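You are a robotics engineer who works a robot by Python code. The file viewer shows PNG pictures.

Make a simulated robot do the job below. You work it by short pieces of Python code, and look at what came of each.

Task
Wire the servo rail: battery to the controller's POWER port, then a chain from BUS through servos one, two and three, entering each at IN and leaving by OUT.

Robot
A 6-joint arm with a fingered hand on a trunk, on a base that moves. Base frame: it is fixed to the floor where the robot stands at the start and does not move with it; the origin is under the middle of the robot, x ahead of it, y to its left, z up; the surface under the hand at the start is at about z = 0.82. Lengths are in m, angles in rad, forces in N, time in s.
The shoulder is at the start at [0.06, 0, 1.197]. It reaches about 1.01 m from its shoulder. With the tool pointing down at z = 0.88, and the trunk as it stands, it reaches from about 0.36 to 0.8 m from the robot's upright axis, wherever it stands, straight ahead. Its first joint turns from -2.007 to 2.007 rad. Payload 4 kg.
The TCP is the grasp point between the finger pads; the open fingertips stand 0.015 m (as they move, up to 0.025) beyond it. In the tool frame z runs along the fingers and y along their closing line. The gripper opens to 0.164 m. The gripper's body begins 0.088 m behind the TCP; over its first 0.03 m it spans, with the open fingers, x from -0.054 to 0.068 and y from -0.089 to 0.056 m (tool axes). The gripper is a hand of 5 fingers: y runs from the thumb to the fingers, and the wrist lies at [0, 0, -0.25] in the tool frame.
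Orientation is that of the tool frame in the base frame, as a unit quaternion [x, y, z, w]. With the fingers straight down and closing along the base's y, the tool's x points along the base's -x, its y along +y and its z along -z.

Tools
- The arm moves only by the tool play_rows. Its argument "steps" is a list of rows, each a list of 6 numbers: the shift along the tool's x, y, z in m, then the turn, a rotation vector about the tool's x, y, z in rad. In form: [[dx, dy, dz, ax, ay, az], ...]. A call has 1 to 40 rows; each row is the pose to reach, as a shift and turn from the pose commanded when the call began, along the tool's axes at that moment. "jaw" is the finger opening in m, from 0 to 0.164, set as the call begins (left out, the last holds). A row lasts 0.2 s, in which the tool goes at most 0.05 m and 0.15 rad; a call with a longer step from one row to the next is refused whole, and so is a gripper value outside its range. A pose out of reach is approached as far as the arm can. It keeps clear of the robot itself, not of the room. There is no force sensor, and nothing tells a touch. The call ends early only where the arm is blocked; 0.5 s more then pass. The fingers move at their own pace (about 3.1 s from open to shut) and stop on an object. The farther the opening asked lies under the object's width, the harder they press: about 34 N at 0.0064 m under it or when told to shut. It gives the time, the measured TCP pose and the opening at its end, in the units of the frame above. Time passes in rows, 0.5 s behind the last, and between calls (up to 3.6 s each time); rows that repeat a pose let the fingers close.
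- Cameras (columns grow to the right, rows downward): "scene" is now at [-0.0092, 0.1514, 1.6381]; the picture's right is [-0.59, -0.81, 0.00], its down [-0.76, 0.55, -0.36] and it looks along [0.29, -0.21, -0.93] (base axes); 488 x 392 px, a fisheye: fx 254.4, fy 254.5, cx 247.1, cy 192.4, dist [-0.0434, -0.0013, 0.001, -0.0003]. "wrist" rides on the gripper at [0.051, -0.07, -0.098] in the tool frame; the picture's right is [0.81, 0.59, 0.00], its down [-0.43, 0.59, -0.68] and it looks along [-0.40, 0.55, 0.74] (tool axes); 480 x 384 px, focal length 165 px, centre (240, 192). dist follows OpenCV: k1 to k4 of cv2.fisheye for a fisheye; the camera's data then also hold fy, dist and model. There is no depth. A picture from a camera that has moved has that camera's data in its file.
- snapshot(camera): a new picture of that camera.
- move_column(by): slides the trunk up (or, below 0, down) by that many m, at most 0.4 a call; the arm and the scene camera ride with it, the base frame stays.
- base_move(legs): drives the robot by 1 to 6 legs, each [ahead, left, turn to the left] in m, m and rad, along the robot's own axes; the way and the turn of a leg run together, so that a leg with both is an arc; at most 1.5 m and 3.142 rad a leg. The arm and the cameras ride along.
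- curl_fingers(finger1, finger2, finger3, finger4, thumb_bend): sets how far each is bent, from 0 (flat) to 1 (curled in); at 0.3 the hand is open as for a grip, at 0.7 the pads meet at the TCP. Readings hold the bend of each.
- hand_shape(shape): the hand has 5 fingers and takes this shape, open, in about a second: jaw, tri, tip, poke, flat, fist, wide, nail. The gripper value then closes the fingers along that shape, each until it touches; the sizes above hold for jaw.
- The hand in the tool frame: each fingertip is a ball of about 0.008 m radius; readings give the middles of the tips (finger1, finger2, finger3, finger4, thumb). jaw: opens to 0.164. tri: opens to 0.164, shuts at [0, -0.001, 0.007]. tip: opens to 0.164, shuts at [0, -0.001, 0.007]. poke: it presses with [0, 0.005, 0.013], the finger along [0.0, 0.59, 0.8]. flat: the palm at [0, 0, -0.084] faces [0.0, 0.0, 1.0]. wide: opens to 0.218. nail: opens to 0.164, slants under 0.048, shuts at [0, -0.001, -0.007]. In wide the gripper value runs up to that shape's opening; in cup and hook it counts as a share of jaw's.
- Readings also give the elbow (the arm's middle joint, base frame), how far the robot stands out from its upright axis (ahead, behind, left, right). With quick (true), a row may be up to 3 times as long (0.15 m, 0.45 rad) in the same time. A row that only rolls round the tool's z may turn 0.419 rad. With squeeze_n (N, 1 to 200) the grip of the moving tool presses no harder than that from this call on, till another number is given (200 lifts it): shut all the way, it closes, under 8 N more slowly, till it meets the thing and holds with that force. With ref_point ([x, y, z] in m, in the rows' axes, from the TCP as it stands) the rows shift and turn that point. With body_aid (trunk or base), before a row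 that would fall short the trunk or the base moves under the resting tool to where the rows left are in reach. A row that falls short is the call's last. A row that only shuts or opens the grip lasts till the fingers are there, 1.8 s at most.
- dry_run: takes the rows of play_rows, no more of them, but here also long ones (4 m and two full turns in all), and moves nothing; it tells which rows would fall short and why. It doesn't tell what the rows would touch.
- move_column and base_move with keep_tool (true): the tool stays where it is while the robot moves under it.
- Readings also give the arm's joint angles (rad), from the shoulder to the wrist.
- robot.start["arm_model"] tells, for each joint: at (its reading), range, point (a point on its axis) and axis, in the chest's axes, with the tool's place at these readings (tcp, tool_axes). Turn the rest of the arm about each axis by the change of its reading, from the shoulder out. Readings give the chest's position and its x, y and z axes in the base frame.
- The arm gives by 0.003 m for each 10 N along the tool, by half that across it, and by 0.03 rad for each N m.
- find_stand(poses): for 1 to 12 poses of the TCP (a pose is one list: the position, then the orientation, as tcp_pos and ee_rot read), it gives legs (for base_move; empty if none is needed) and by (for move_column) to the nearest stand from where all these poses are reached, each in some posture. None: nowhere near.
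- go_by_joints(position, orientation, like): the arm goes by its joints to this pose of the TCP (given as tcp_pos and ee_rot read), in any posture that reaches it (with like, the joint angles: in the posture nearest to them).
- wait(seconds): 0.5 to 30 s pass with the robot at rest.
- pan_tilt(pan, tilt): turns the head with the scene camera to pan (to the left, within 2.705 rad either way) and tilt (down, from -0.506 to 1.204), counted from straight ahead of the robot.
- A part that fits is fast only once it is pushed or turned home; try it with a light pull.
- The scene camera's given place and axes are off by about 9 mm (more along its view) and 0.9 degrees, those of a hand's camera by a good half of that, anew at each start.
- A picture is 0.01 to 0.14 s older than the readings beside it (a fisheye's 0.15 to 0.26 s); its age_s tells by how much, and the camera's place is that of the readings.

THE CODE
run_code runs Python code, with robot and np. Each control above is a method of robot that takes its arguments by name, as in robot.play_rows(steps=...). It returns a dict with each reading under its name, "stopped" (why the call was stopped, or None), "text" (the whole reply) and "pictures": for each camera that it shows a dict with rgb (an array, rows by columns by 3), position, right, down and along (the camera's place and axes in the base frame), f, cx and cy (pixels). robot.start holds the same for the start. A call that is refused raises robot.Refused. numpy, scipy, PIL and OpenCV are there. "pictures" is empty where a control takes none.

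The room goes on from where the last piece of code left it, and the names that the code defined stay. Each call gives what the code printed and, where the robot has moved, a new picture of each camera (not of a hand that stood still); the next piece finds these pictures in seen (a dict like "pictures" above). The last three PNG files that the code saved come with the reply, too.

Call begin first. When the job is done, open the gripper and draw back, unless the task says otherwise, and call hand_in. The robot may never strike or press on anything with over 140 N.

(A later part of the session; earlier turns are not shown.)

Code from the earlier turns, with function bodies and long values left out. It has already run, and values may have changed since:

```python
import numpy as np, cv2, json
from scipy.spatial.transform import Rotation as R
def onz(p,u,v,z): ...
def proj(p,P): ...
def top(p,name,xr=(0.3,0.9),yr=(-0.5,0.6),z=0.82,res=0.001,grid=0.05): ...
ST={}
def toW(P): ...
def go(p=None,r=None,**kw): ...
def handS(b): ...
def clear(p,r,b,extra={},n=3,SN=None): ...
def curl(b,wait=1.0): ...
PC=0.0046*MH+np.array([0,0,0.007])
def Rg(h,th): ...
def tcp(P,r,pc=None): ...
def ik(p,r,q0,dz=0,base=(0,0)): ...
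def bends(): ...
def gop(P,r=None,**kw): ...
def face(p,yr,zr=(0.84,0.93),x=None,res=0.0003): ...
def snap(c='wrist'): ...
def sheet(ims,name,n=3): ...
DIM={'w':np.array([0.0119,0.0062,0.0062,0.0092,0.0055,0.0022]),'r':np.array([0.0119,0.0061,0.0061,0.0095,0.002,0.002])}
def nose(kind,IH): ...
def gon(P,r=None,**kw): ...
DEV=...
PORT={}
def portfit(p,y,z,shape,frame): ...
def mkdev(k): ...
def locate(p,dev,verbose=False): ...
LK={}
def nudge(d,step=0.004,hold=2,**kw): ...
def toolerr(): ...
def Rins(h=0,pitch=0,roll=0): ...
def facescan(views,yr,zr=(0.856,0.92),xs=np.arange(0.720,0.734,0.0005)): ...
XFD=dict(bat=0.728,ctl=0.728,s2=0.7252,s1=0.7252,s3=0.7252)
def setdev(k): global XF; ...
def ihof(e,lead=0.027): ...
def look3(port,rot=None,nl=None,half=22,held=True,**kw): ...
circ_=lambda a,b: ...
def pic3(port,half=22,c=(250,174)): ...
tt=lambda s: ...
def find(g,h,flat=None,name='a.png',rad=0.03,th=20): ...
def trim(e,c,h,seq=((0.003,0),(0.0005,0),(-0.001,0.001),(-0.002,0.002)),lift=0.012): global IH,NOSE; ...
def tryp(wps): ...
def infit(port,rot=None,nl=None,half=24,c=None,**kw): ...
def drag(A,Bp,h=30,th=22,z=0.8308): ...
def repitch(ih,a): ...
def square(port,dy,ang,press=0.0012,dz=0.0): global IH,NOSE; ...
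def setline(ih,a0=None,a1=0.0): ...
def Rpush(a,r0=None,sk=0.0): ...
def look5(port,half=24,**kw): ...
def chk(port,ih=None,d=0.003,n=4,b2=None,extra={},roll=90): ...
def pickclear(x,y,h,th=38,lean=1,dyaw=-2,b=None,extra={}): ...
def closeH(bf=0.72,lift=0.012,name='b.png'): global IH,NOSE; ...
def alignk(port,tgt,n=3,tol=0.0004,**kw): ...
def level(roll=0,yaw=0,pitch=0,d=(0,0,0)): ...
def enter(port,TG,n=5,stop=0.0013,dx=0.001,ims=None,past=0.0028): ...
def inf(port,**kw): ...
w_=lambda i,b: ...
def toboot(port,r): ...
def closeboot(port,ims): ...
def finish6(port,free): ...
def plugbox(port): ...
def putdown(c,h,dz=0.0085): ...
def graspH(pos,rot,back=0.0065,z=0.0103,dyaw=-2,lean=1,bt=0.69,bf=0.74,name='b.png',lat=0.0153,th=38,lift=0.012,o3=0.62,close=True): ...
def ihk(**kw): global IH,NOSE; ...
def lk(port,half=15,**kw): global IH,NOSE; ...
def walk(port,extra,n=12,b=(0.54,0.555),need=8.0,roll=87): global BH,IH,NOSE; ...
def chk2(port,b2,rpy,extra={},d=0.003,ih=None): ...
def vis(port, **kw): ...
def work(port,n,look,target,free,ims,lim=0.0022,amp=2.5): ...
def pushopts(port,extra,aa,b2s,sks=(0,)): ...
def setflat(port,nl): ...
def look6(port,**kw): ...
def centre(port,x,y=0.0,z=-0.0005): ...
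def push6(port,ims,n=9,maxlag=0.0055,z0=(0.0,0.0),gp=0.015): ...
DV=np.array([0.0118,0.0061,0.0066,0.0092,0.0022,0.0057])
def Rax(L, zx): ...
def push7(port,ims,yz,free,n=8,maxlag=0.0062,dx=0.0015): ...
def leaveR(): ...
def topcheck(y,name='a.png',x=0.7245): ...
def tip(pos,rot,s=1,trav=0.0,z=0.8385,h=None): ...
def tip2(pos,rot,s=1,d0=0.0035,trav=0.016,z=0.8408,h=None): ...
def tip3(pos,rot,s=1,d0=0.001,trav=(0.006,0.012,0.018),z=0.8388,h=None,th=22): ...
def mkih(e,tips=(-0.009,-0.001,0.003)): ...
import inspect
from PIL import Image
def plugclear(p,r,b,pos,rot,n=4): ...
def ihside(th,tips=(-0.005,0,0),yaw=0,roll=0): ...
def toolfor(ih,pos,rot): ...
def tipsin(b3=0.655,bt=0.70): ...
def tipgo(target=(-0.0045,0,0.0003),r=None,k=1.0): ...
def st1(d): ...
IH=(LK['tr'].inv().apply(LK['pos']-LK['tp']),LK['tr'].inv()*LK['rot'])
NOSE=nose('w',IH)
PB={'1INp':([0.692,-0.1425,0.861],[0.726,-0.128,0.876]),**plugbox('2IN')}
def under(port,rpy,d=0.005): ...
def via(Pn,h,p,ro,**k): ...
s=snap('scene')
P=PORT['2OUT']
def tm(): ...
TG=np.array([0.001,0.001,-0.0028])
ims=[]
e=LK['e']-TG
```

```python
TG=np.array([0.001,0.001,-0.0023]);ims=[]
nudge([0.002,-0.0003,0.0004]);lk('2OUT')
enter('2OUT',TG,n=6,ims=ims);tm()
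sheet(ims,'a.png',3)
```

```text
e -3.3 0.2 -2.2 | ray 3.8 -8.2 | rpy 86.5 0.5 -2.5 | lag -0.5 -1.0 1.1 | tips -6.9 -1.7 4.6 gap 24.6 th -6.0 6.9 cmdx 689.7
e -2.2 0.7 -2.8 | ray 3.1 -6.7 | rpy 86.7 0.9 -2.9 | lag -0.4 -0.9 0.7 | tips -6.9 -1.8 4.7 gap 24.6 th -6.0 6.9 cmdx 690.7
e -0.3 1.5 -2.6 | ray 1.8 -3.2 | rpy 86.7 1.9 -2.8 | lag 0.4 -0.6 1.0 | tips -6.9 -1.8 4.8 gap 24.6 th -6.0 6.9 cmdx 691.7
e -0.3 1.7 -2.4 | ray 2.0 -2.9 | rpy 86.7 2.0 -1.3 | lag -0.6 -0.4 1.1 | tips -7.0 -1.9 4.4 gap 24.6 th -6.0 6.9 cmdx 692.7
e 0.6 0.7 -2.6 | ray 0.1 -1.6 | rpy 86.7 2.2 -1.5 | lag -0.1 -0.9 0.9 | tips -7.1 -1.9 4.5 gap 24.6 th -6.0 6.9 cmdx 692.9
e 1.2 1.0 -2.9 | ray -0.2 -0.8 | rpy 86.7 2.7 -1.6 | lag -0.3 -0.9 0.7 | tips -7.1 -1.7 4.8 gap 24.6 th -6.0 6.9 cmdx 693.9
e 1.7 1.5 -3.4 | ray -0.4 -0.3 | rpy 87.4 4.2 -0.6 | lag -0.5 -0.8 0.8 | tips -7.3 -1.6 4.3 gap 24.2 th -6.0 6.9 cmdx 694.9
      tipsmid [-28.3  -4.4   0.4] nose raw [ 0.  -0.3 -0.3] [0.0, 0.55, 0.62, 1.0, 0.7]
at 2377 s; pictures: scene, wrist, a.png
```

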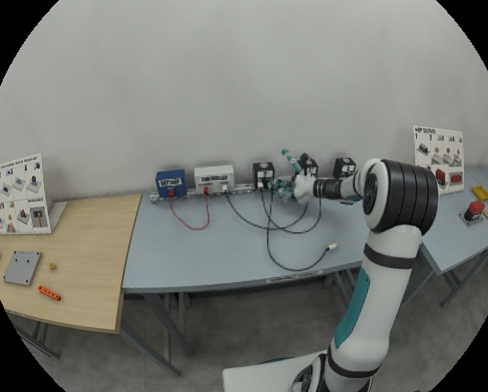

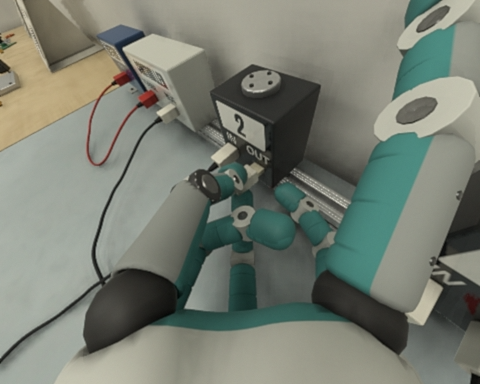

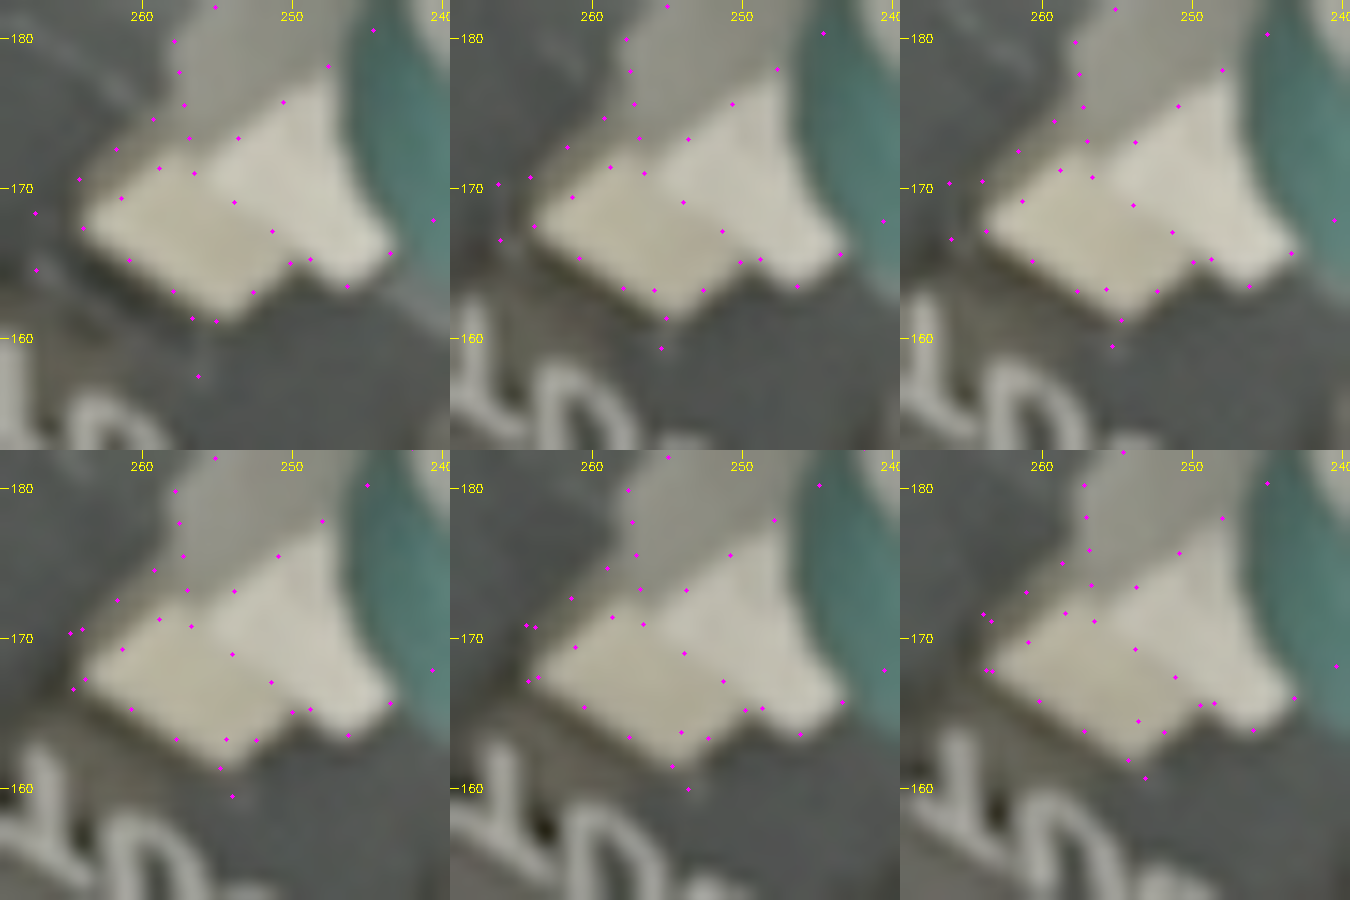

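```python
LK['rot']=LK['tr']*IH[1];LK['nl']=0.009;LK['c']=(255,170)
ims=[vis('2OUT')];free=toolerr()[0];print(free)
work('2OUT',3,vis,0.005,free+0.0003,ims,lim=0.0018)
sheet(ims,'a.png',4)
```

```text
visible 8.74 yz -0.3 -0.1 | rpy -2.9 2.1 -1.0 rms 9.2 | lag -0.5 -0.8 0.8 | tool 694.4 -21.3 879.6 | tips -7.7 -0.8 4.5 th -6.0 6.9 24.2
0.0010768735397516105
visible 8.12 yz 0.2 0.1 | rpy -1.8 0.7 -0.6 rms 9.7 | lag -0.7 -1.1 0.5 | tool 695.3 -21.5 879.4 | tips -7.6 -0.3 4.5 th -6.0 6.9 23.9
visible 7.47 yz 0.5 0.1 | rpy -0.3 0.6 -1.4 rms 9.1 | lag -0.6 -1.1 0.5 | tool 696.3 -21.3 879.4 | tips -7.1 -0.1 5.0 th -6.0 6.9 23.9
visible 7.09 yz 0.6 0.2 | rpy 0.1 0.9 -1.6 rms 9.0 | lag -0.8 -0.7 0.4 | tool 697.1 -20.7 879.2 | tips -6.6 -0.4 4.5 th -6.0 6.9 23.9
at 2382 s; pictures: scene, wrist, a.png
```

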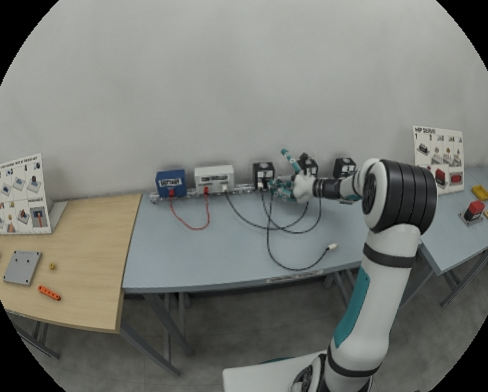

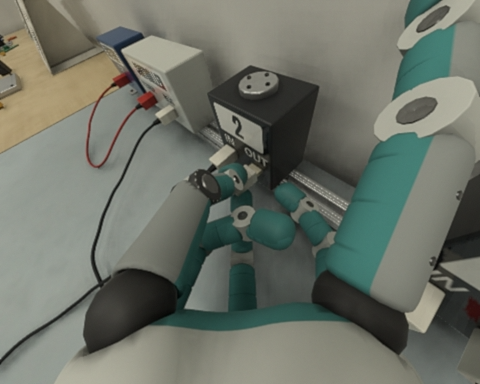

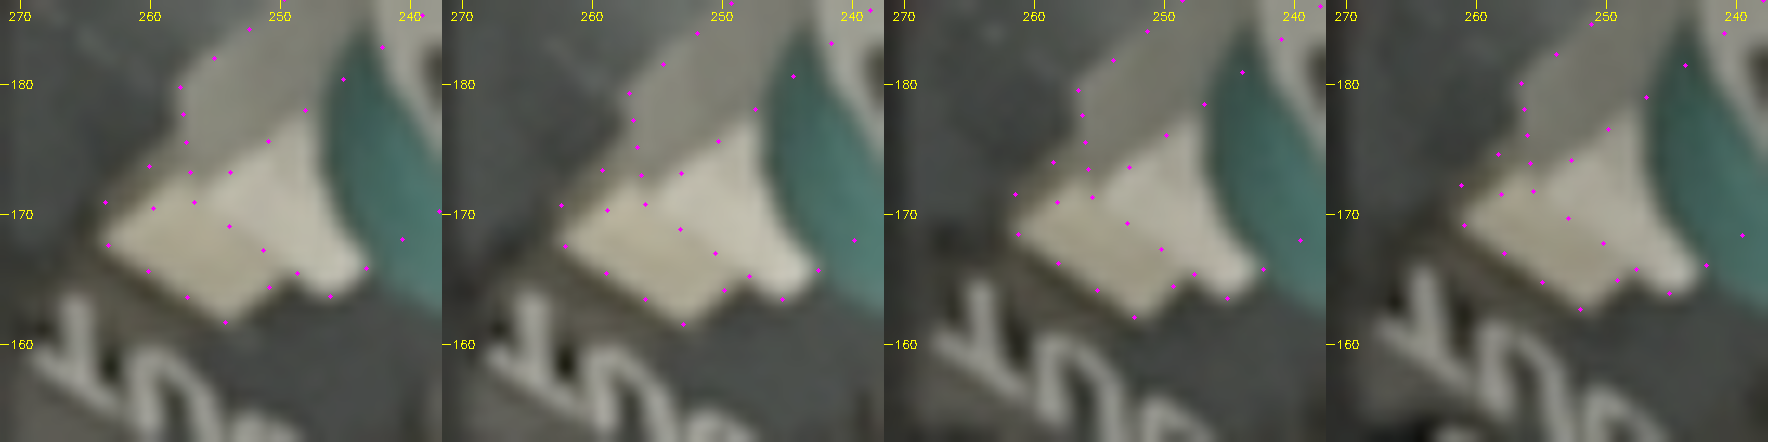

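```python
ims=[]
work('2OUT',6,vis,0.0045,free+0.0003,ims,lim=0.0026)
print(clear(LK['tp'],LK['tr'],bends(),extra=PB,n=4),ST['r']['bend'])
sheet(ims[-4:],'a.png',4)
```

```text
visible 6.24 yz 0.6 0.3 | rpy 1.7 2.4 -1.8 rms 10.1 | lag -0.5 -1.6 1.2 | tool 698.4 -21.4 880.0 | tips -6.3 -0.8 5.5 th -6.0 6.9 25.2
visible 5.88 yz 0.8 0.4 | rpy 0.4 -0.5 -1.6 rms 10.2 | lag -1.3 -1.2 0.6 | tool 698.6 -20.8 879.5 | tips -6.6 -0.4 5.0 th -6.0 6.9 25.2
visible 5.55 yz 0.6 0.3 | rpy 1.2 1.1 -2.7 rms 9.5 | lag -0.8 -1.7 1.0 | tool 699.6 -21.2 879.8 | tips -5.8 -0.6 5.5 th -6.0 6.9 25.2
visible 5.50 yz 0.8 0.4 | rpy 0.4 0.3 -2.4 rms 9.0 | lag -1.6 -0.9 0.4 | tool 699.7 -20.3 879.3 | tips -5.8 -0.9 4.7 th -6.0 6.9 25.2
visible 5.10 yz 0.8 0.4 | rpy 1.8 0.2 -2.7 rms 9.6 | lag -1.2 -0.6 0.2 | tool 701.1 -19.7 879.1 | tips -4.8 -1.0 4.3 th -6.0 6.9 25.2
visible 4.93 yz 0.7 0.3 | rpy 1.7 0.6 -2.1 rms 10.0 | lag -1.4 -0.7 -0.1 | tool 701.9 -19.6 878.7 | tips -4.2 -1.4 3.8 th -6.0 6.9 25.2
[(np.float64(6.8), '1INp', 'f2.0'), (np.float64(7.9), 's2', 'f2.2'), (np.float64(8.3), 'rail', 'f2.1'), (np.float64(9.4), 'table', 'f3.0')] [0.0, 0.55, 0.62, 1.0, 0.7]
at 2393 s; pictures: scene, wrist, a.png
```

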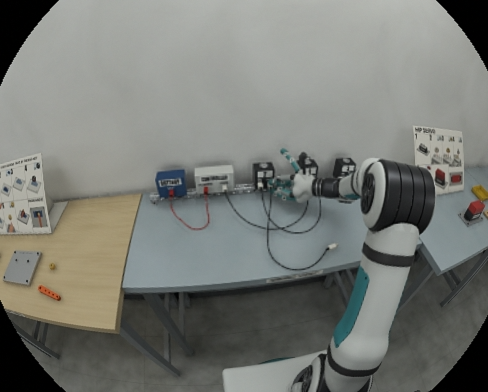

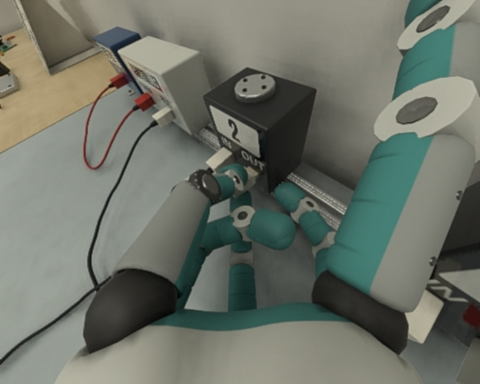

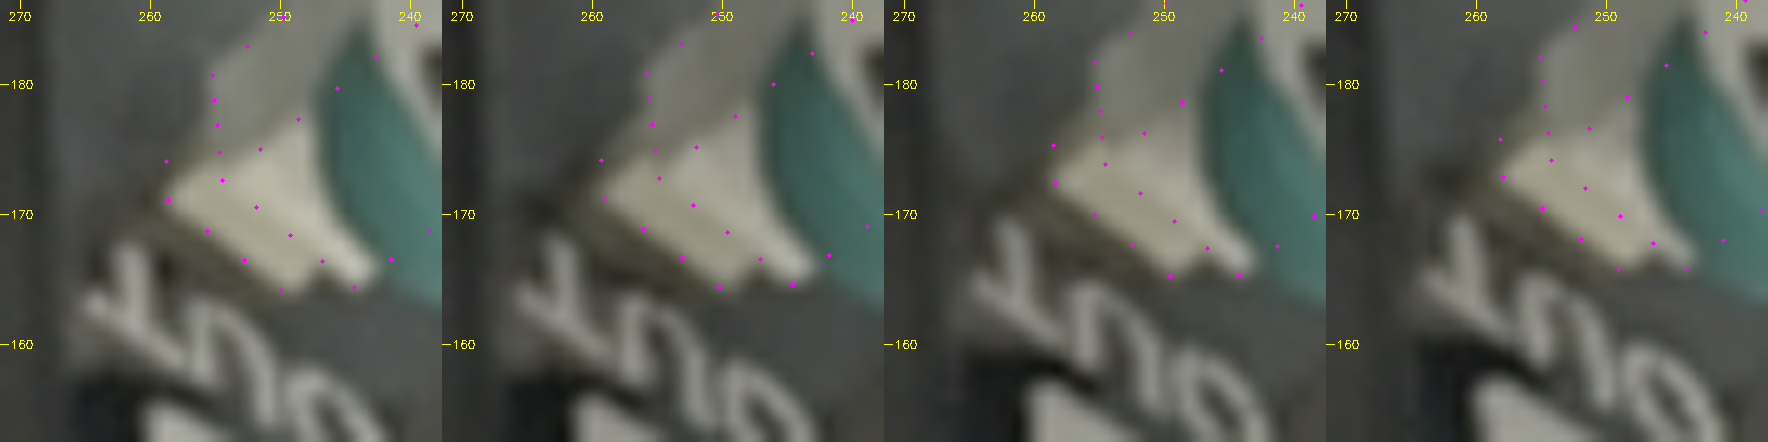

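```python
nudge([-0.0005,0,0])
curl([None,None,0.59,None,0.66],0.5)
setflat('2OUT',0.005);ims=[look6('2OUT',c=(248,178),sr=(0.04,0.08,0.08))]
sheet(ims,'a.png',1)
PB2={'1INp':PB['1INp'],'2IN':PB['2IN'],'2INb':([0.66,0.021,0.85],[0.70,0.027,0.874])}
for L in ([0,0.2,0.98],[0,0.4,0.92],[0,0.55,0.83],[0,0.7,0.71]):
  for zx in (0.7,0.8):
    r=Rax(L,zx);o=[]
    for x,b in ((-0.039,[0,0.55,0.6,1,0.66]),(-0.026,[0,0.55,0.68,1,0.70])):
        o.append([(float(c[0]),)+c[1:] for c in clear(tcp(P+[x,0,0],r),r,b,extra=PB2,n=2)])
    print(L,zx,o,tryp([(tcp(P+[-0.035,0,0],r),r)])[:30])
```

```text
visible 6.01 yz [ 0.13 -0.07] rpy [ 2.5 11.4  0.6] rms 8.0 | tool vs cmd [-0.1 -0.6 -0. ] tips [-27.2  -7.4 -22.4] [-21.3   3.3  20.6]
    PC in plug [-4.7 -1.6  1.5] 44.7
[0, 0.2, 0.98] 0.7 [[(-11.6, 'table', 'f3.0'), (11.0, 's2', 'f2.2')], [(0.1, 'table', 'f3.0'), (7.1, 's2', 'f2.2')]] every row is in reach
[0, 0.2, 0.98] 0.8 [[(-13.0, 'table', 'f3.0'), (16.6, 's2', 'f2.2')], [(-1.2, 'table', 'f3.0'), (11.0, 's2', 'f2.2')]] every row is in reach
[0, 0.4, 0.92] 0.7 [[(-1.7, 'table', 'f3.0'), (12.7, 's2', 'f2.2')], [(9.2, 's2', 'f2.2'), (9.4, 'table', 'f3.0')]] every row is in reach
[0, 0.4, 0.92] 0.8 [[(-4.4, 'table', 'f3.0'), (16.4, '2IN', 'f5.2')], [(6.9, 'table', 'f3.0'), (12.8, 's2', 'f2.2')]] every row is in reach
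[0, 0.55, 0.83] 0.7 [[(8.0, 'table', 'f3.0'), (13.2, 's2', 'f2.2')], [(9.8, 's2', 'f2.2'), (15.1, '2IN', 'f5.2')]] every row is in reach
[0, 0.55, 0.83] 0.8 [[(4.2, 'table', 'f3.0'), (14.1, '2INb', 'f5.2')], [(13.2, 's2', 'f2.2'), (14.7, '2IN', 'f5.2')]] every row is in reach
[0, 0.7, 0.71] 0.7 [[(11.5, '2INb', 'f5.2'), (12.6, '2IN', 'f5.2')], [(9.4, 's2', 'f2.2'), (12.8, '2IN', 'f5.2')]] every row is in reach
[0, 0.7, 0.71] 0.8 [[(11.0, '2INb', 'f5.2'), (12.3, '2IN', 'f5.2')], [(12.3, 's2', 'f2.2'), (12.5, '2IN', 'f5.2')]] every row is in reach
at 2395 s; pictures: scene, wrist, a.png
```

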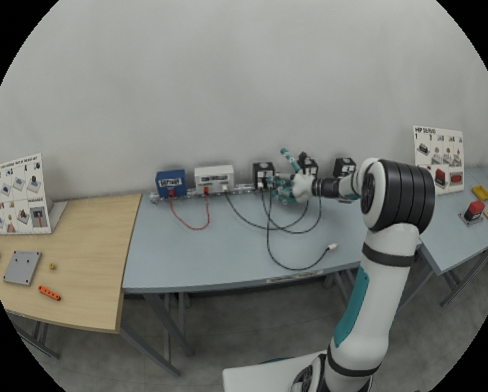

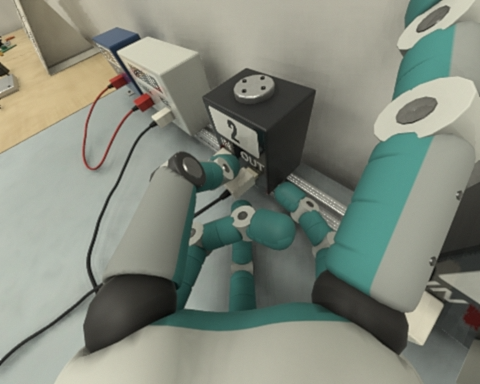

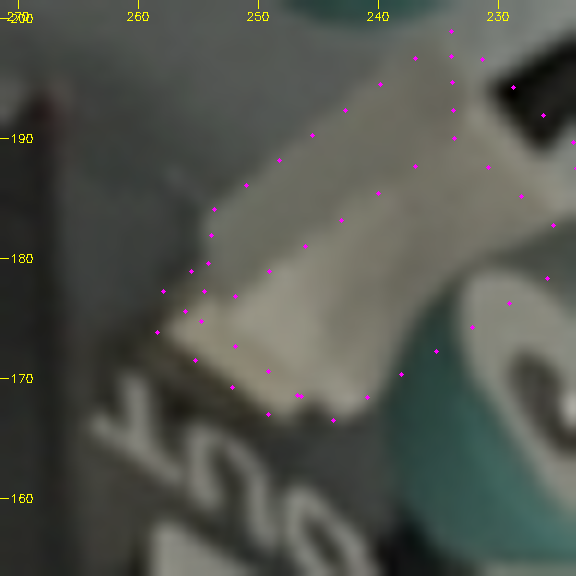

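```python
setflat('2OUT',0.005)
ims=[toboot('2OUT',Rax([0,0.62,0.78],0.76))]
ims.append(look6('2OUT',sr=(0.04,0.05,0.08)))
sheet(ims,'a.png',2)
```

```text
visible 5.16 yz [0.36 0.18] rpy [-0.6  0.4 -3.8] rms 9.6 | tool vs cmd [-0.1 -1.5  0.9] tips [-42.6 -19.2 -23.6] [-43.2   8.7  11.3]
    PC in plug [-24.3  -5.3  -0.4] 44.7
visible 5.31 yz [0.42 0.2 ] rpy [-0.4  0.8 -3.7] rms 8.8 | tool vs cmd [-0.1 -1.5  0.9] tips [-42.6 -19.2 -23.6] [-43.1   8.7  11.3]
    PC in plug [-24.2  -5.3  -0.6] 44.7
at 2399 s; pictures: scene, wrist, a.png
```

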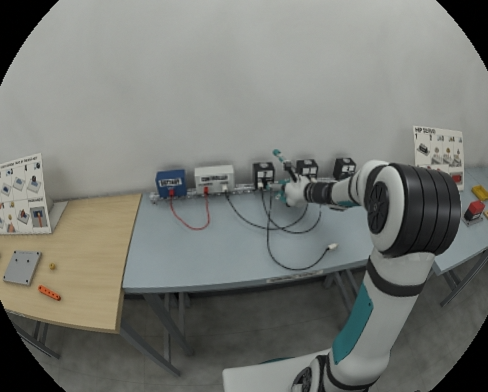

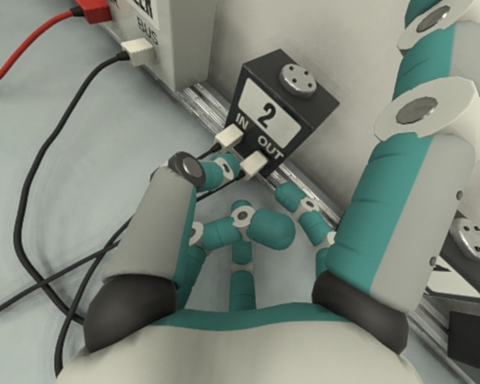

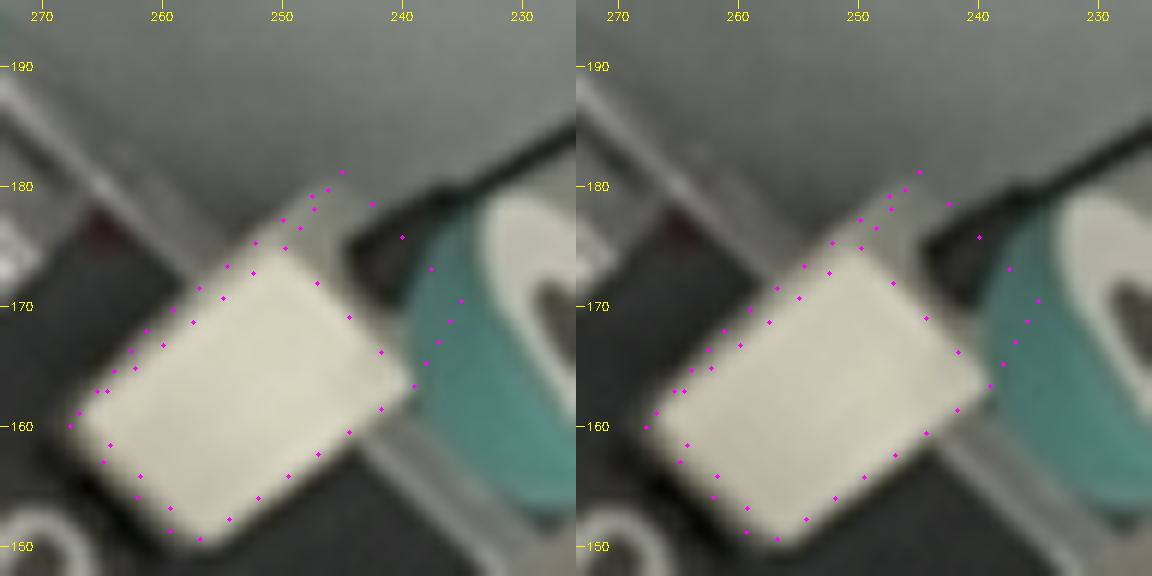

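```python
nudge(LK['rot'].apply(np.array([-0.0215,0,-0.0008])-LK['pc'])*0.95)
curl([None,None,0.645,None,0.67],0.5)
ims=[look6('2OUT',c=(250,175),sr=(0.04,0.05,0.08))]
w=LK['pw'];bc=LK['pos']+LK['rot'].apply([-0.019,0,0]);print('boot px',proj(w,bc),'PC px',proj(w,LK['tp']+LK['tr'].apply(PC)));tipsin(0.68,0.70)
sheet(ims,'a.png',1)
```

```text
visible 4.86 yz [0.38 0.12] rpy [-1.2 -0.  -4. ] rms 8.1 | tool vs cmd [-0.3 -0.7  1.3] tips [-39.1  -8.2 -14.8] [-39.4  13.   10.4]
    PC in plug [-22.4   0.4   0.3] 32.9
boot px [239.1813 183.4721] PC px [236.1942 185.2271]
now [-21.7 -11.  -15.1] [-23.5   9.6  10.5] closed [-20.7  -8.1  -8.2] [-22.1   4.7   7.5]
at 2401 s; pictures: scene, wrist, a.png
```

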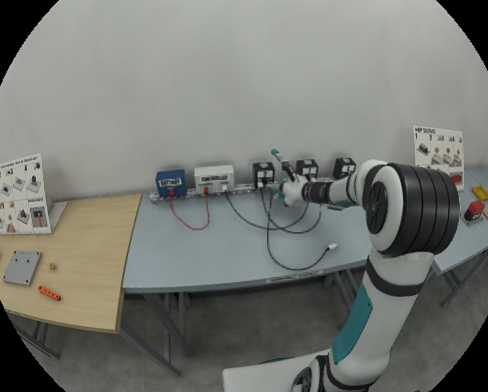

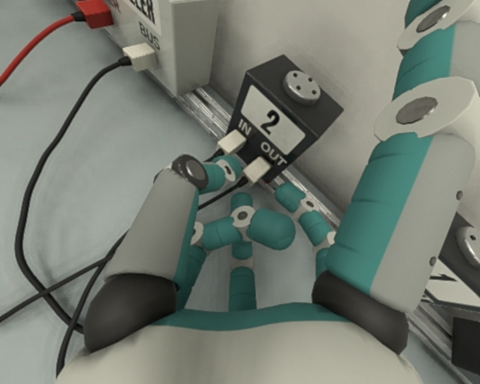

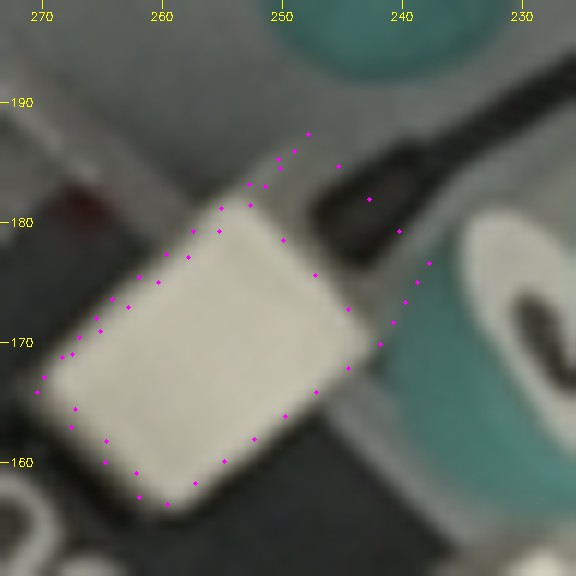

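```python
nudge([0.001,0.0,0.0])
curl([None,None,0.70,None,0.70],0.5)
ims=[look6('2OUT',c=(256,172))];free=toolerr()[0];print(free)
sheet(ims,'a.png',1)
```

```text
visible 4.95 yz [0.33 0.2 ] rpy [-0.6  1.7 -4.3] rms 8.1 | tool vs cmd [-1.  -0.6  1. ] tips [-36.7  -3.6  -6.2] [-39.1   7.6   7.5]
    PC in plug [-22.    0.4  -1.3] 17.9
0.0010565827545780948
at 2403 s; pictures: scene, wrist, a.png
```

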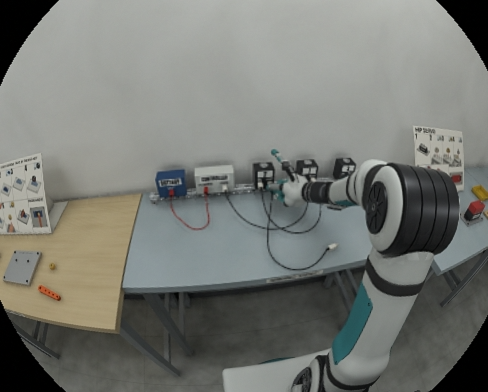

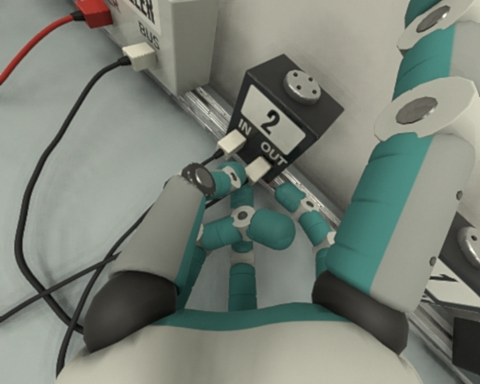

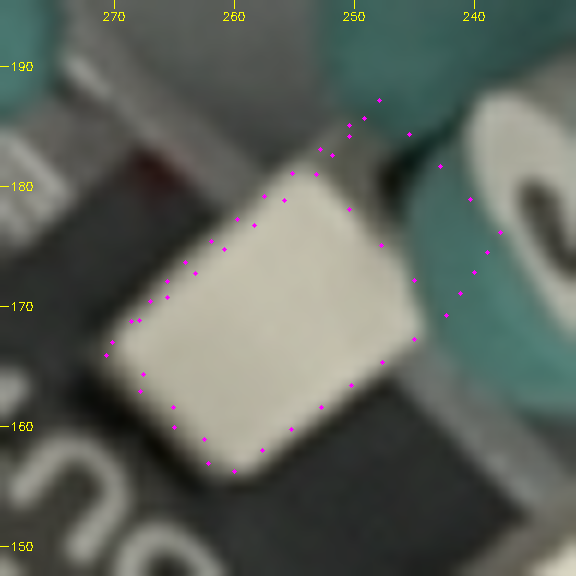

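```python
ims=[]
nudge([0.001,-0.0016,-0.0003]);ims.append(look6('2OUT',c=(256,172)))
push7('2OUT',ims,(-0.0003,0.0002),0.001,n=6,maxlag=0.006)
sheet(ims[-3:],'a.png',3)
```

```text
visible 4.91 yz [0.23 0.16] rpy [-0.5  1.4 -1.8] rms 7.4 | tool vs cmd [-1.7 -0.3  0.7] tips [-36.3  -5.   -6.7] [-38.7   6.3   7. ]
    PC in plug [-21.6   0.8  -1.6] 17.9
visible 5.39 yz [0.18 0.15] rpy [-0.3  1.7 -1.2] rms 8.0 | tool vs cmd [-2.7 -0.1  0.3] tips [-35.9  -5.3  -7.1] [-38.3   6.    6.6]
    PC in plug [-20.6   1.   -2.1] 17.9
visible 4.53 yz [0.32 0.17] rpy [-0.7  1.6 -3.8] rms 8.9 | tool vs cmd [-2.8  0.2  1.4] tips [-35.8  -4.6  -6.3] [-35.2   7.3   7.7]
    PC in plug [-20.1  -0.8  -0.7] 18.4
visible 1.55 yz [0.11 0.08] rpy [-1.2 -0.6  3.2] rms 8.5 | tool vs cmd [-2.7 -1.3  0.6] tips [-32.2  -5.9  -6.9] [-32.8   4.5   5.9]
    PC in plug [-21.5   1.5  -0.3] 16.6
visible 0.36 yz [0.08 0.05] rpy [-3.2 -1.   2.4] rms 8.4 | tool vs cmd [-3.3 -1.4  0.8] tips [-30.9  -7.2  -8.2] [-33.2   3.7   5.6]
    PC in plug [-21.8   1.1   0.5] 17.7
visible 0.16 yz [0.15 0.04] rpy [-0.3  1.9  0.8] rms 9.8 | tool vs cmd [-1.4 -1.2  0.9] tips [-30.6  -5.2  -6. ] [-30.1   4.9   9. ]
    PC in plug [-18.6   1.   -0.3] 18.1
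visible -0.11 yz [0.29 0.07] rpy [-2.6 -0.7 -0.3] rms 8.2 | tool vs cmd [-4.6 -1.7  0.3] tips [-29.6  -5.8  -7.2] [-30.9   5.6   6.4]
    PC in plug [-20.5  -0.4  -0.2] 17.8
at 2409 s; pictures: scene, wrist, a.png
```

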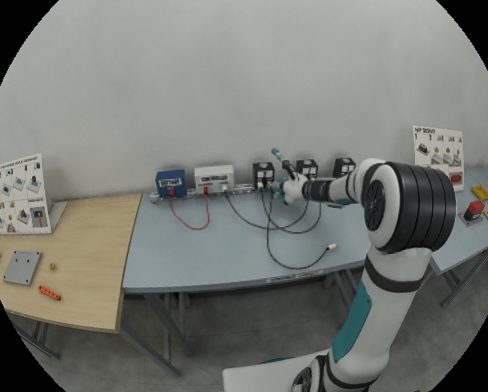

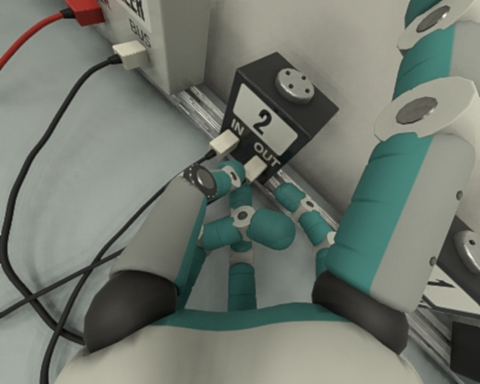

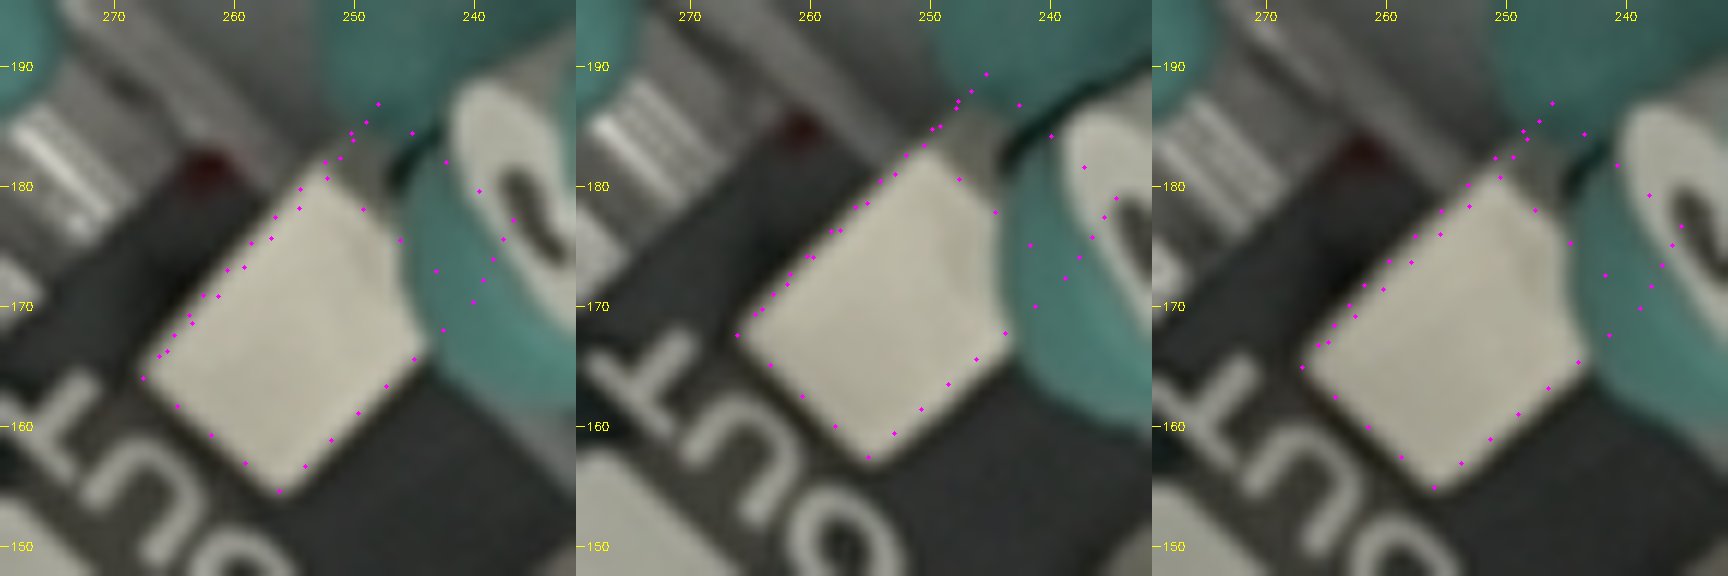

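```python
nudge([0.0012,0,0]);look6('2OUT',c=(256,172))
nudge([-0.006,0,0],step=0.003)
leaveR()
topcheck(0.007)
```

```text
visible -0.01 yz [0.35 0.08] rpy [-1.8 -0.5  0.1] rms 9.2 | tool vs cmd [-5.6 -1.6  0.3] tips [-31.2  -5.4  -6.5] [-30.7   5.7   6.5]
    PC in plug [-20.2  -0.1  -0.3] 17.1
mid cam [ 0.7243 -0.0119  1.0189]
at 2421 s; pictures: scene, wrist, a.png
```

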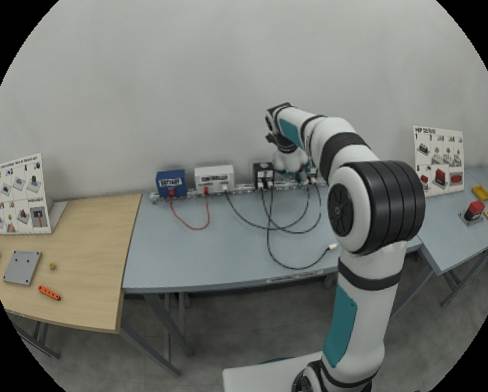

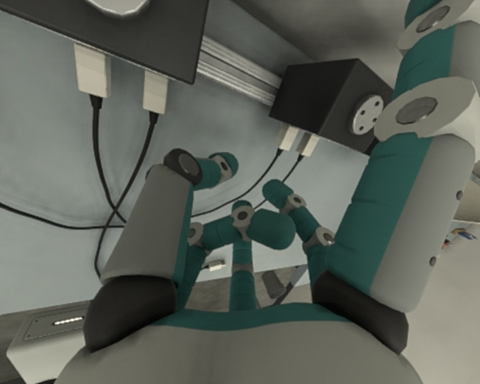

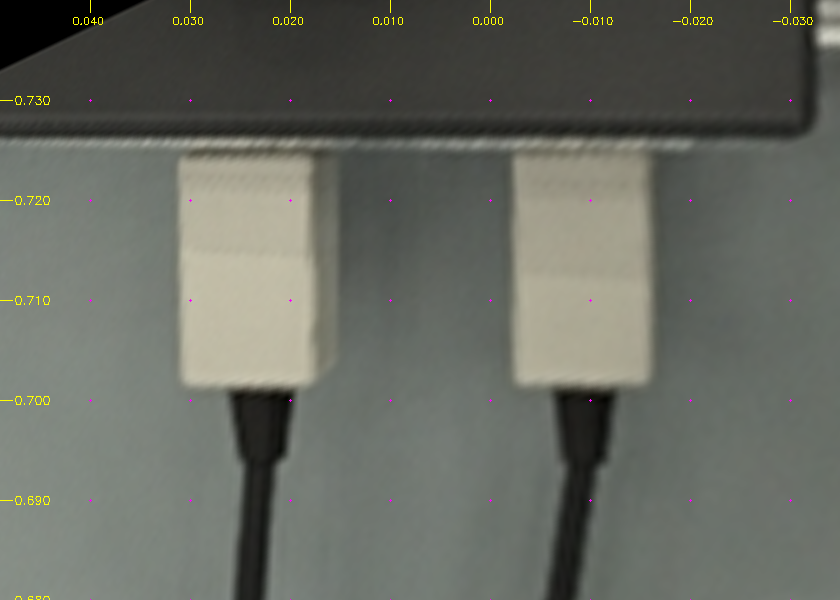

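```python
gop([0.6,-0.1,0.96],Rg(-50,20),quiet=True)
s=snap('scene');print(onz(s,333,246,0.827))
print({k:(v['ports'],v['ref']['position']) for k,v in DEV.items() if 'ref' in v},XFD)
print(tryp([(tcp([0.46,-0.135,0.9],Rg(-65,20)),Rg(-65,20)),(tcp([0.45,-0.13,0.856],Rg(-65,20)),Rg(-65,20)),(tcp([0.45,-0.14,0.83],Rg(-65,40)),Rg(-65,40))]))
```

```text
[ 0.4525 -0.1421  0.827 ]
{'bat': ({'BAT': (0.328, 0.869, 'round', 1)}, array([0.492 , 0.3172, 0.985 ])), 'ctl': ({'POWER': (0.21, 0.869, 'round', 0), 'BUS': (0.146, 0.869, 'slot', 0)}, array([0.5631, 0.2426, 0.9837])), 's2': ({'2IN': (0.025, 0.869, 'slot', 1), '2OUT': (-0.009, 0.869, 'slot', 1)}, array([0.6424, 0.0957, 0.9442])), 's1': ({'1IN': (-0.136, 0.869, 'slot', 1), '1OUT': (-0.17, 0.869, 'slot', 1)}, array([ 0.5967, -0.0299,  0.9471])), 's3': ({'3IN': (-0.295, 0.869, 'slot', 1), '3OUT': (-0.329, 0.869, 'slot', 1)}, array([ 0.4934, -0.3213,  0.9829]))} {'bat': 0.728, 'ctl': 0.728, 's2': 0.7252, 's1': 0.7252, 's3': 0.7252}
every row is in reach
at 2422 s; pictures: scene, wrist
```

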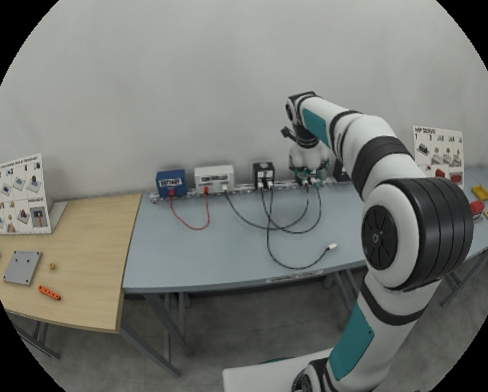

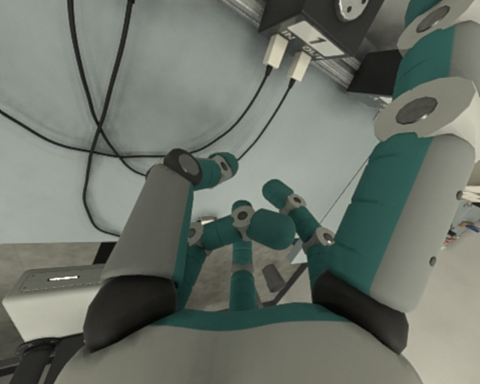

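```python
gop([0.46,-0.13,0.92],Rg(-65,20),quiet=True)
pos,rot=find([0.447,-0.143],-65)
```

```text
[(0.26, False), (0.261, False), (0.263, False), (0.378, True), (0.379, True), (0.38, True)]
on edge [ 0.442  -0.135   0.8274] -78.4
at 2426 s; pictures: scene, wrist, a.png
```

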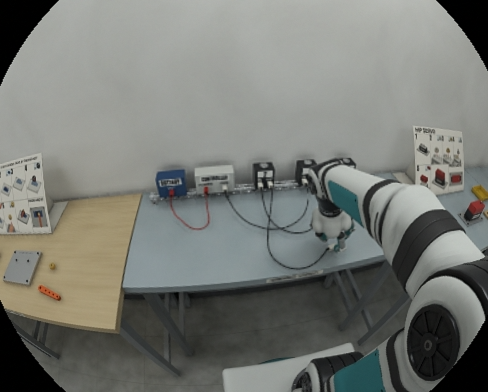

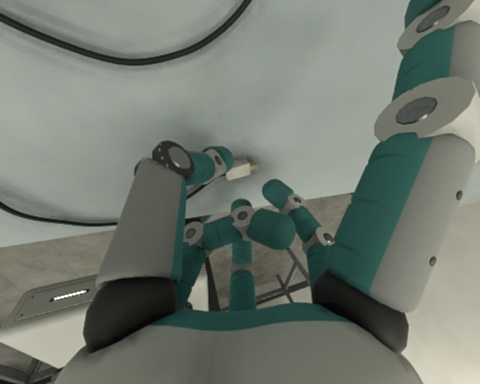

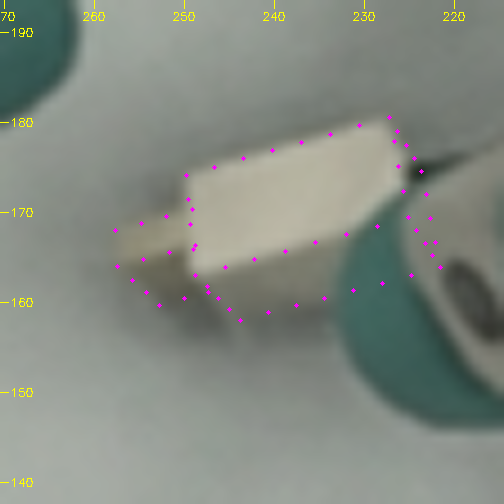

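```python
DIM['w']=DV;BH=[0,0.635,0.655,1,0.71];PORT['3IN'][0]=0.7252
def plugclearV(ih,b):
    S,N=handS(b);C=ih[1].inv().apply(S[:,:3]-ih[0]);m=np.array([n.startswith('f2') for n in N]);o=[]
    for lo,hi in ((-DV[:3],DV[:3]),([DV[0],-DV[4],-DV[5]],[DV[0]+DV[3],DV[4],DV[5]])):
        q=np.maximum(np.array(lo)-C,C-np.array(hi));d=np.linalg.norm(np.maximum(q,0),axis=1)+np.minimum(q.max(1),0)-S[:,3];o.append(d[m].min())
    return round(min(o)*1000,1)
for pit in (4,8,12):
  for tx in (-0.005,-0.008):
    ih=mkih((12,pit,1),(tx,-0.001,0.004))
    print(pit,tx,[(b2,chk2('3IN',b2,(87,1,-3),{},d=0.0045,ih=ih)[0][:2],float(plugclearV(ih,[0,b2,0.655,1,0.71]))) for b2 in (0.4,0.5,0.62,0.635,0.65,0.665)])
```

```text
4 -0.005 [(0.4, (-7.5, 's3'), 46.7), (0.5, (-17.6, 's3'), 28.2), (0.62, (-3.2, 's3'), 7.0), (0.635, (-1.7, 's3'), 5.1), (0.65, (-0.2, 's3'), 3.3), (0.665, (1.7, 's3'), 1.5)]
4 -0.008 [(0.4, (-7.7, 's3'), 45.7), (0.5, (-14.6, 's3'), 27.5), (0.62, (-0.2, 's3'), 7.0), (0.635, (1.3, 's3'), 5.1), (0.65, (2.8, 's3'), 3.3), (0.665, (3.7, 'table'), 1.5)]
8 -0.005 [(0.4, (-6.6, 'rail'), 47.9), (0.5, (-15.4, 's3'), 29.6), (0.62, (-2.0, 's3'), 8.2), (0.635, (-0.6, 's3'), 6.2), (0.65, (0.8, 's3'), 4.2), (0.665, (2.5, 's3'), 2.2)]
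8 -0.008 [(0.4, (-6.5, 'rail'), 47.1), (0.5, (-12.4, 's3'), 28.6), (0.62, (1.0, 's3'), 8.2), (0.635, (2.4, 's3'), 6.2), (0.65, (3.0, 'table'), 4.2), (0.665, (3.0, 'table'), 2.2)]
12 -0.005 [(0.4, (-5.8, 'rail'), 49.3), (0.5, (-13.1, 's3'), 30.5), (0.62, (-0.7, 's3'), 9.2), (0.635, (0.6, 's3'), 7.1), (0.65, (1.8, 's3'), 5.0), (0.665, (2.1, 'table'), 3.0)]
12 -0.008 [(0.4, (-5.7, 'rail'), 48.6), (0.5, (-10.1, 's3'), 29.7), (0.62, (2.2, 'table'), 9.2), (0.635, (2.2, 'table'), 7.1), (0.65, (2.2, 'table'), 5.0), (0.665, (2.2, 'table'), 3.0)]
at 2426 s; pictures: none, as the robot has not moved
```

```python
rf=DEV['s2']['ref'];print(rf['tp'],rf['tR'].as_matrix().T.round(2),rf['bends'])
pR=rf['tp']+[0,-0.319,0];rR=rf['tR']
print(clear(pR,rR,bends(),extra=plugbox('1OUT'),n=3))
nudge([0,0,0.05],step=0.02,hold=0)
go(pR+[-0.07,0,0.06],rR,quiet=True)
go(pR,rR,step=0.015,hold=3,quiet=True)
setdev('s3');w3=snap();print(w3['position'])
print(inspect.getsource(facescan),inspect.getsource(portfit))
Image.fromarray(face(w3,(-0.37,-0.25))).save('a.png')
```

```text
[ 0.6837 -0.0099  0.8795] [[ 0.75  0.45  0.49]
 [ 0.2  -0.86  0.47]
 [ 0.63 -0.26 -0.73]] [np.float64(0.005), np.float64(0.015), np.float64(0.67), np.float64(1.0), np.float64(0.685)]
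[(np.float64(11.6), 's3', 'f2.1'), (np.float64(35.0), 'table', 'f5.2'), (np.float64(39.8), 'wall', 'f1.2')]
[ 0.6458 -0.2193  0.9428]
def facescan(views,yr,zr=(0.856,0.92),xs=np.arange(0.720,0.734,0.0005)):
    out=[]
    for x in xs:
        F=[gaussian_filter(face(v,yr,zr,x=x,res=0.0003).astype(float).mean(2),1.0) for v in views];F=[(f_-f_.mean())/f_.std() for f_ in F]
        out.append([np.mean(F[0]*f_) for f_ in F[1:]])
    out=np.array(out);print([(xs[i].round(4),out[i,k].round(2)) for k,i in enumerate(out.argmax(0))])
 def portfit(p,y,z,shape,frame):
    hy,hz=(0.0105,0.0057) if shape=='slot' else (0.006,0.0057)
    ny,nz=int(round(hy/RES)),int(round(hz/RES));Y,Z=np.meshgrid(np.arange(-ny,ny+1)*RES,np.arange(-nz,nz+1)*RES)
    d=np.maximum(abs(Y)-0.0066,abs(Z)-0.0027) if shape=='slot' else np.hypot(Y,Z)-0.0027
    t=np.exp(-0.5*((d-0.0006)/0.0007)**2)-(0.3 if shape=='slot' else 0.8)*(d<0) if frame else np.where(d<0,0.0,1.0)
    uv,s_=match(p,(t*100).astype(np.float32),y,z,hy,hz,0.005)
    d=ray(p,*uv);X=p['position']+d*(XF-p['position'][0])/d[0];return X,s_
at 2432 s; pictures: scene, wrist, a.png
```

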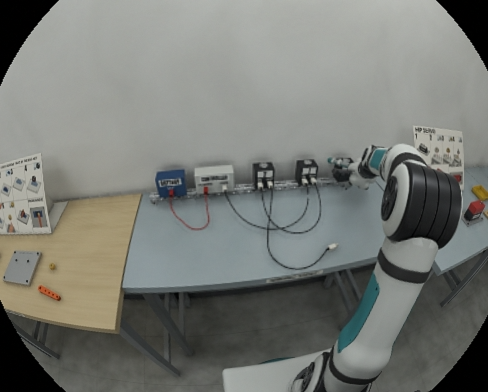

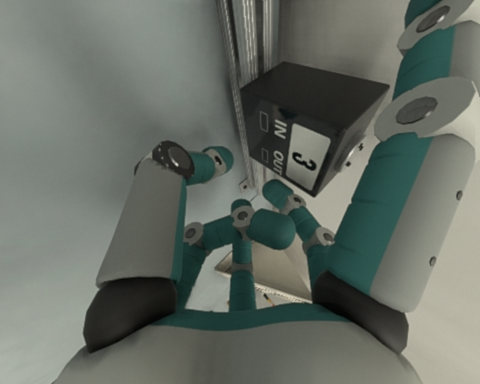

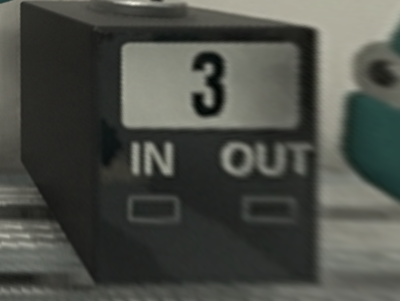

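```python
DEV['s3']['ref']=w3;im=mkdev('s3')
ih=mkih((12,8,1),(-0.01,-0.001,0.004));r=R.from_euler('xyz',[80,3,-3],degrees=True)*ih[1].inv()
pv=tcp(PORT['3IN']+[-0.025,-0.012,0.012],r,nose('w',ih))
nudge([-0.03,0,0.03],step=0.015,hold=0)
go(pv+[-0.02,0,0.02],r,quiet=True);go(pv,r,step=0.012,hold=3,quiet=True)
w3b=snap();facescan([w3,w3b],(-0.34,-0.283));locate(w3b,'s3',True)
for nm in ('3IN','3OUT'): print(portfit(w3b,*DEV['s3']['ports'][nm]))
Image.fromarray(np.hstack([im,face(w3b,(-0.372,-0.252))[:300,:400]])).save('a.png')
```

```text
3IN [ 0.7252 -0.2959  0.8673] 0.87
3OUT [ 0.7252 -0.3309  0.8673] 0.84
Traceback (most recent call last):
  File "code441", line 5, in <module>
    go(pv+[-0.02,0,0.02],r,quiet=True);go(pv,r,step=0.012,hold=3,quiet=True)
    ~~^^^^^^^^^^^^^^^^^^^^^^^^^^^^^^^^
  File "code4", line 48, in go
    return path([(ST['cp'] if p is None else p,ST['cR'] if r is None else r)],**kw)
  File "code23", line 9, in path
    if 'every row is in reach' not in t: raise RuntimeError(t)
                                         ^^^^^^^^^^^^^^^^^^^^^
RuntimeError: would fall short: row 11 (row 11: joint 5 at its end (1 is at the shoulder); short by 0.001 m and 0.052 rad; the last pose is in reach with the trunk moved by 0.05 m; with body_aid the robot looks for a place from which the rows are in reach)
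fingertips at the last pose, as now bent (base frame): [[0.923, -0.255, 0.998], [0.87, -0.241, 0.898], [0.843, -0.232, 0.881], [0.843, -0.278, 0.93], [0.843, -0.214, 0.928]]
at 2433 s; pictures: scene, wrist
```

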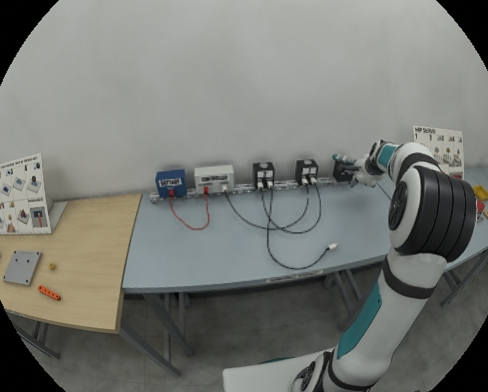

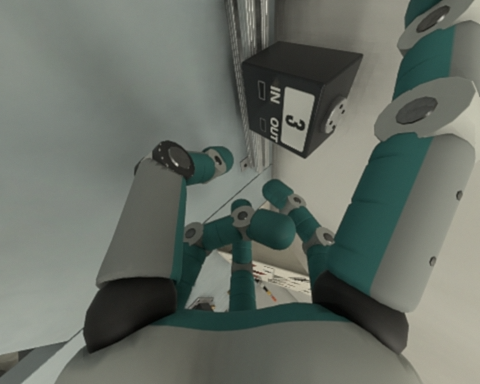

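```python
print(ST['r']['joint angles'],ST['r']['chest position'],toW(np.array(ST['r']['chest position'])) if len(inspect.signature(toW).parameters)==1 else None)
```

```text
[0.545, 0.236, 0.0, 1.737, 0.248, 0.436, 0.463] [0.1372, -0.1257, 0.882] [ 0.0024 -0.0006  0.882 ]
at 2433 s; pictures: none, as the robot has not moved
```

```python
q0=np.array([0.7,0.5,0,1.6,1.3,1.2,0.6])
def poseI(port,rpy,ih,d=0.004):
    r=R.from_euler('xyz',rpy,degrees=True)*ih[1].inv();return tcp(PORT[port]+[d,0,0],r,nose('w',ih)),r
print('2OUT',ik(*poseI('2OUT',(87,1,-2),ih),q0,0.882-1.1966)[0].round(2))
for by in (0,-0.1,-0.2):
  for dz in (-0.1,0,0.1,0.2):
    q,c=ik(*poseI('3IN',(87,1,-3),ih),q0,0.882+dz-1.1966,(0,by));print(by,dz,q.round(2),round(c,4))
for bx in (-0.05,):
    q,c=ik(*poseI('3IN',(87,1,-3),ih),q0,0.882-1.1966,(bx,0));print('bx',bx,q.round(2),round(c,4))
```

```text
2OUT [0.39 0.43 0.   1.93 1.71 1.13 0.33]
0 -0.1 [0.8  0.72 0.   1.19 1.37 1.48 0.78] 0.0
0 0 [0.8  0.82 0.   1.27 1.39 1.45 0.6 ] 0.0
0 0.1 [0.8  0.98 0.   1.26 1.41 1.43 0.45] 0.0
0 0.2 [0.8  1.17 0.   1.18 1.43 1.41 0.34] 0.0
-0.1 -0.1 [0.68 0.51 0.   1.51 1.44 1.36 0.68] 0.0
-0.1 0 [0.68 0.64 0.   1.58 1.48 1.33 0.48] 0.0
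-0.1 0.1 [0.68 0.81 0.   1.58 1.52 1.32 0.3 ] 0.0
-0.1 0.2 [0.68 1.02 0.   1.5  1.55 1.32 0.17] 0.0
-0.2 -0.1 [0.54 0.36 0.   1.74 1.52 1.22 0.61] 0.0
-0.2 0 [0.54 0.51 0.   1.8  1.6  1.22 0.39] 0.0
-0.2 0.1 [0.54 0.7  0.   1.8  1.67 1.23 0.19] 0.0
-0.2 0.2 [0.54 0.92 0.   1.73 1.72 1.25 0.03] 0.0
bx -0.05 [0.75 0.94 0.   1.06 1.4  1.42 0.69] 0.0
at 2433 s; pictures: none, as the robot has not moved
```

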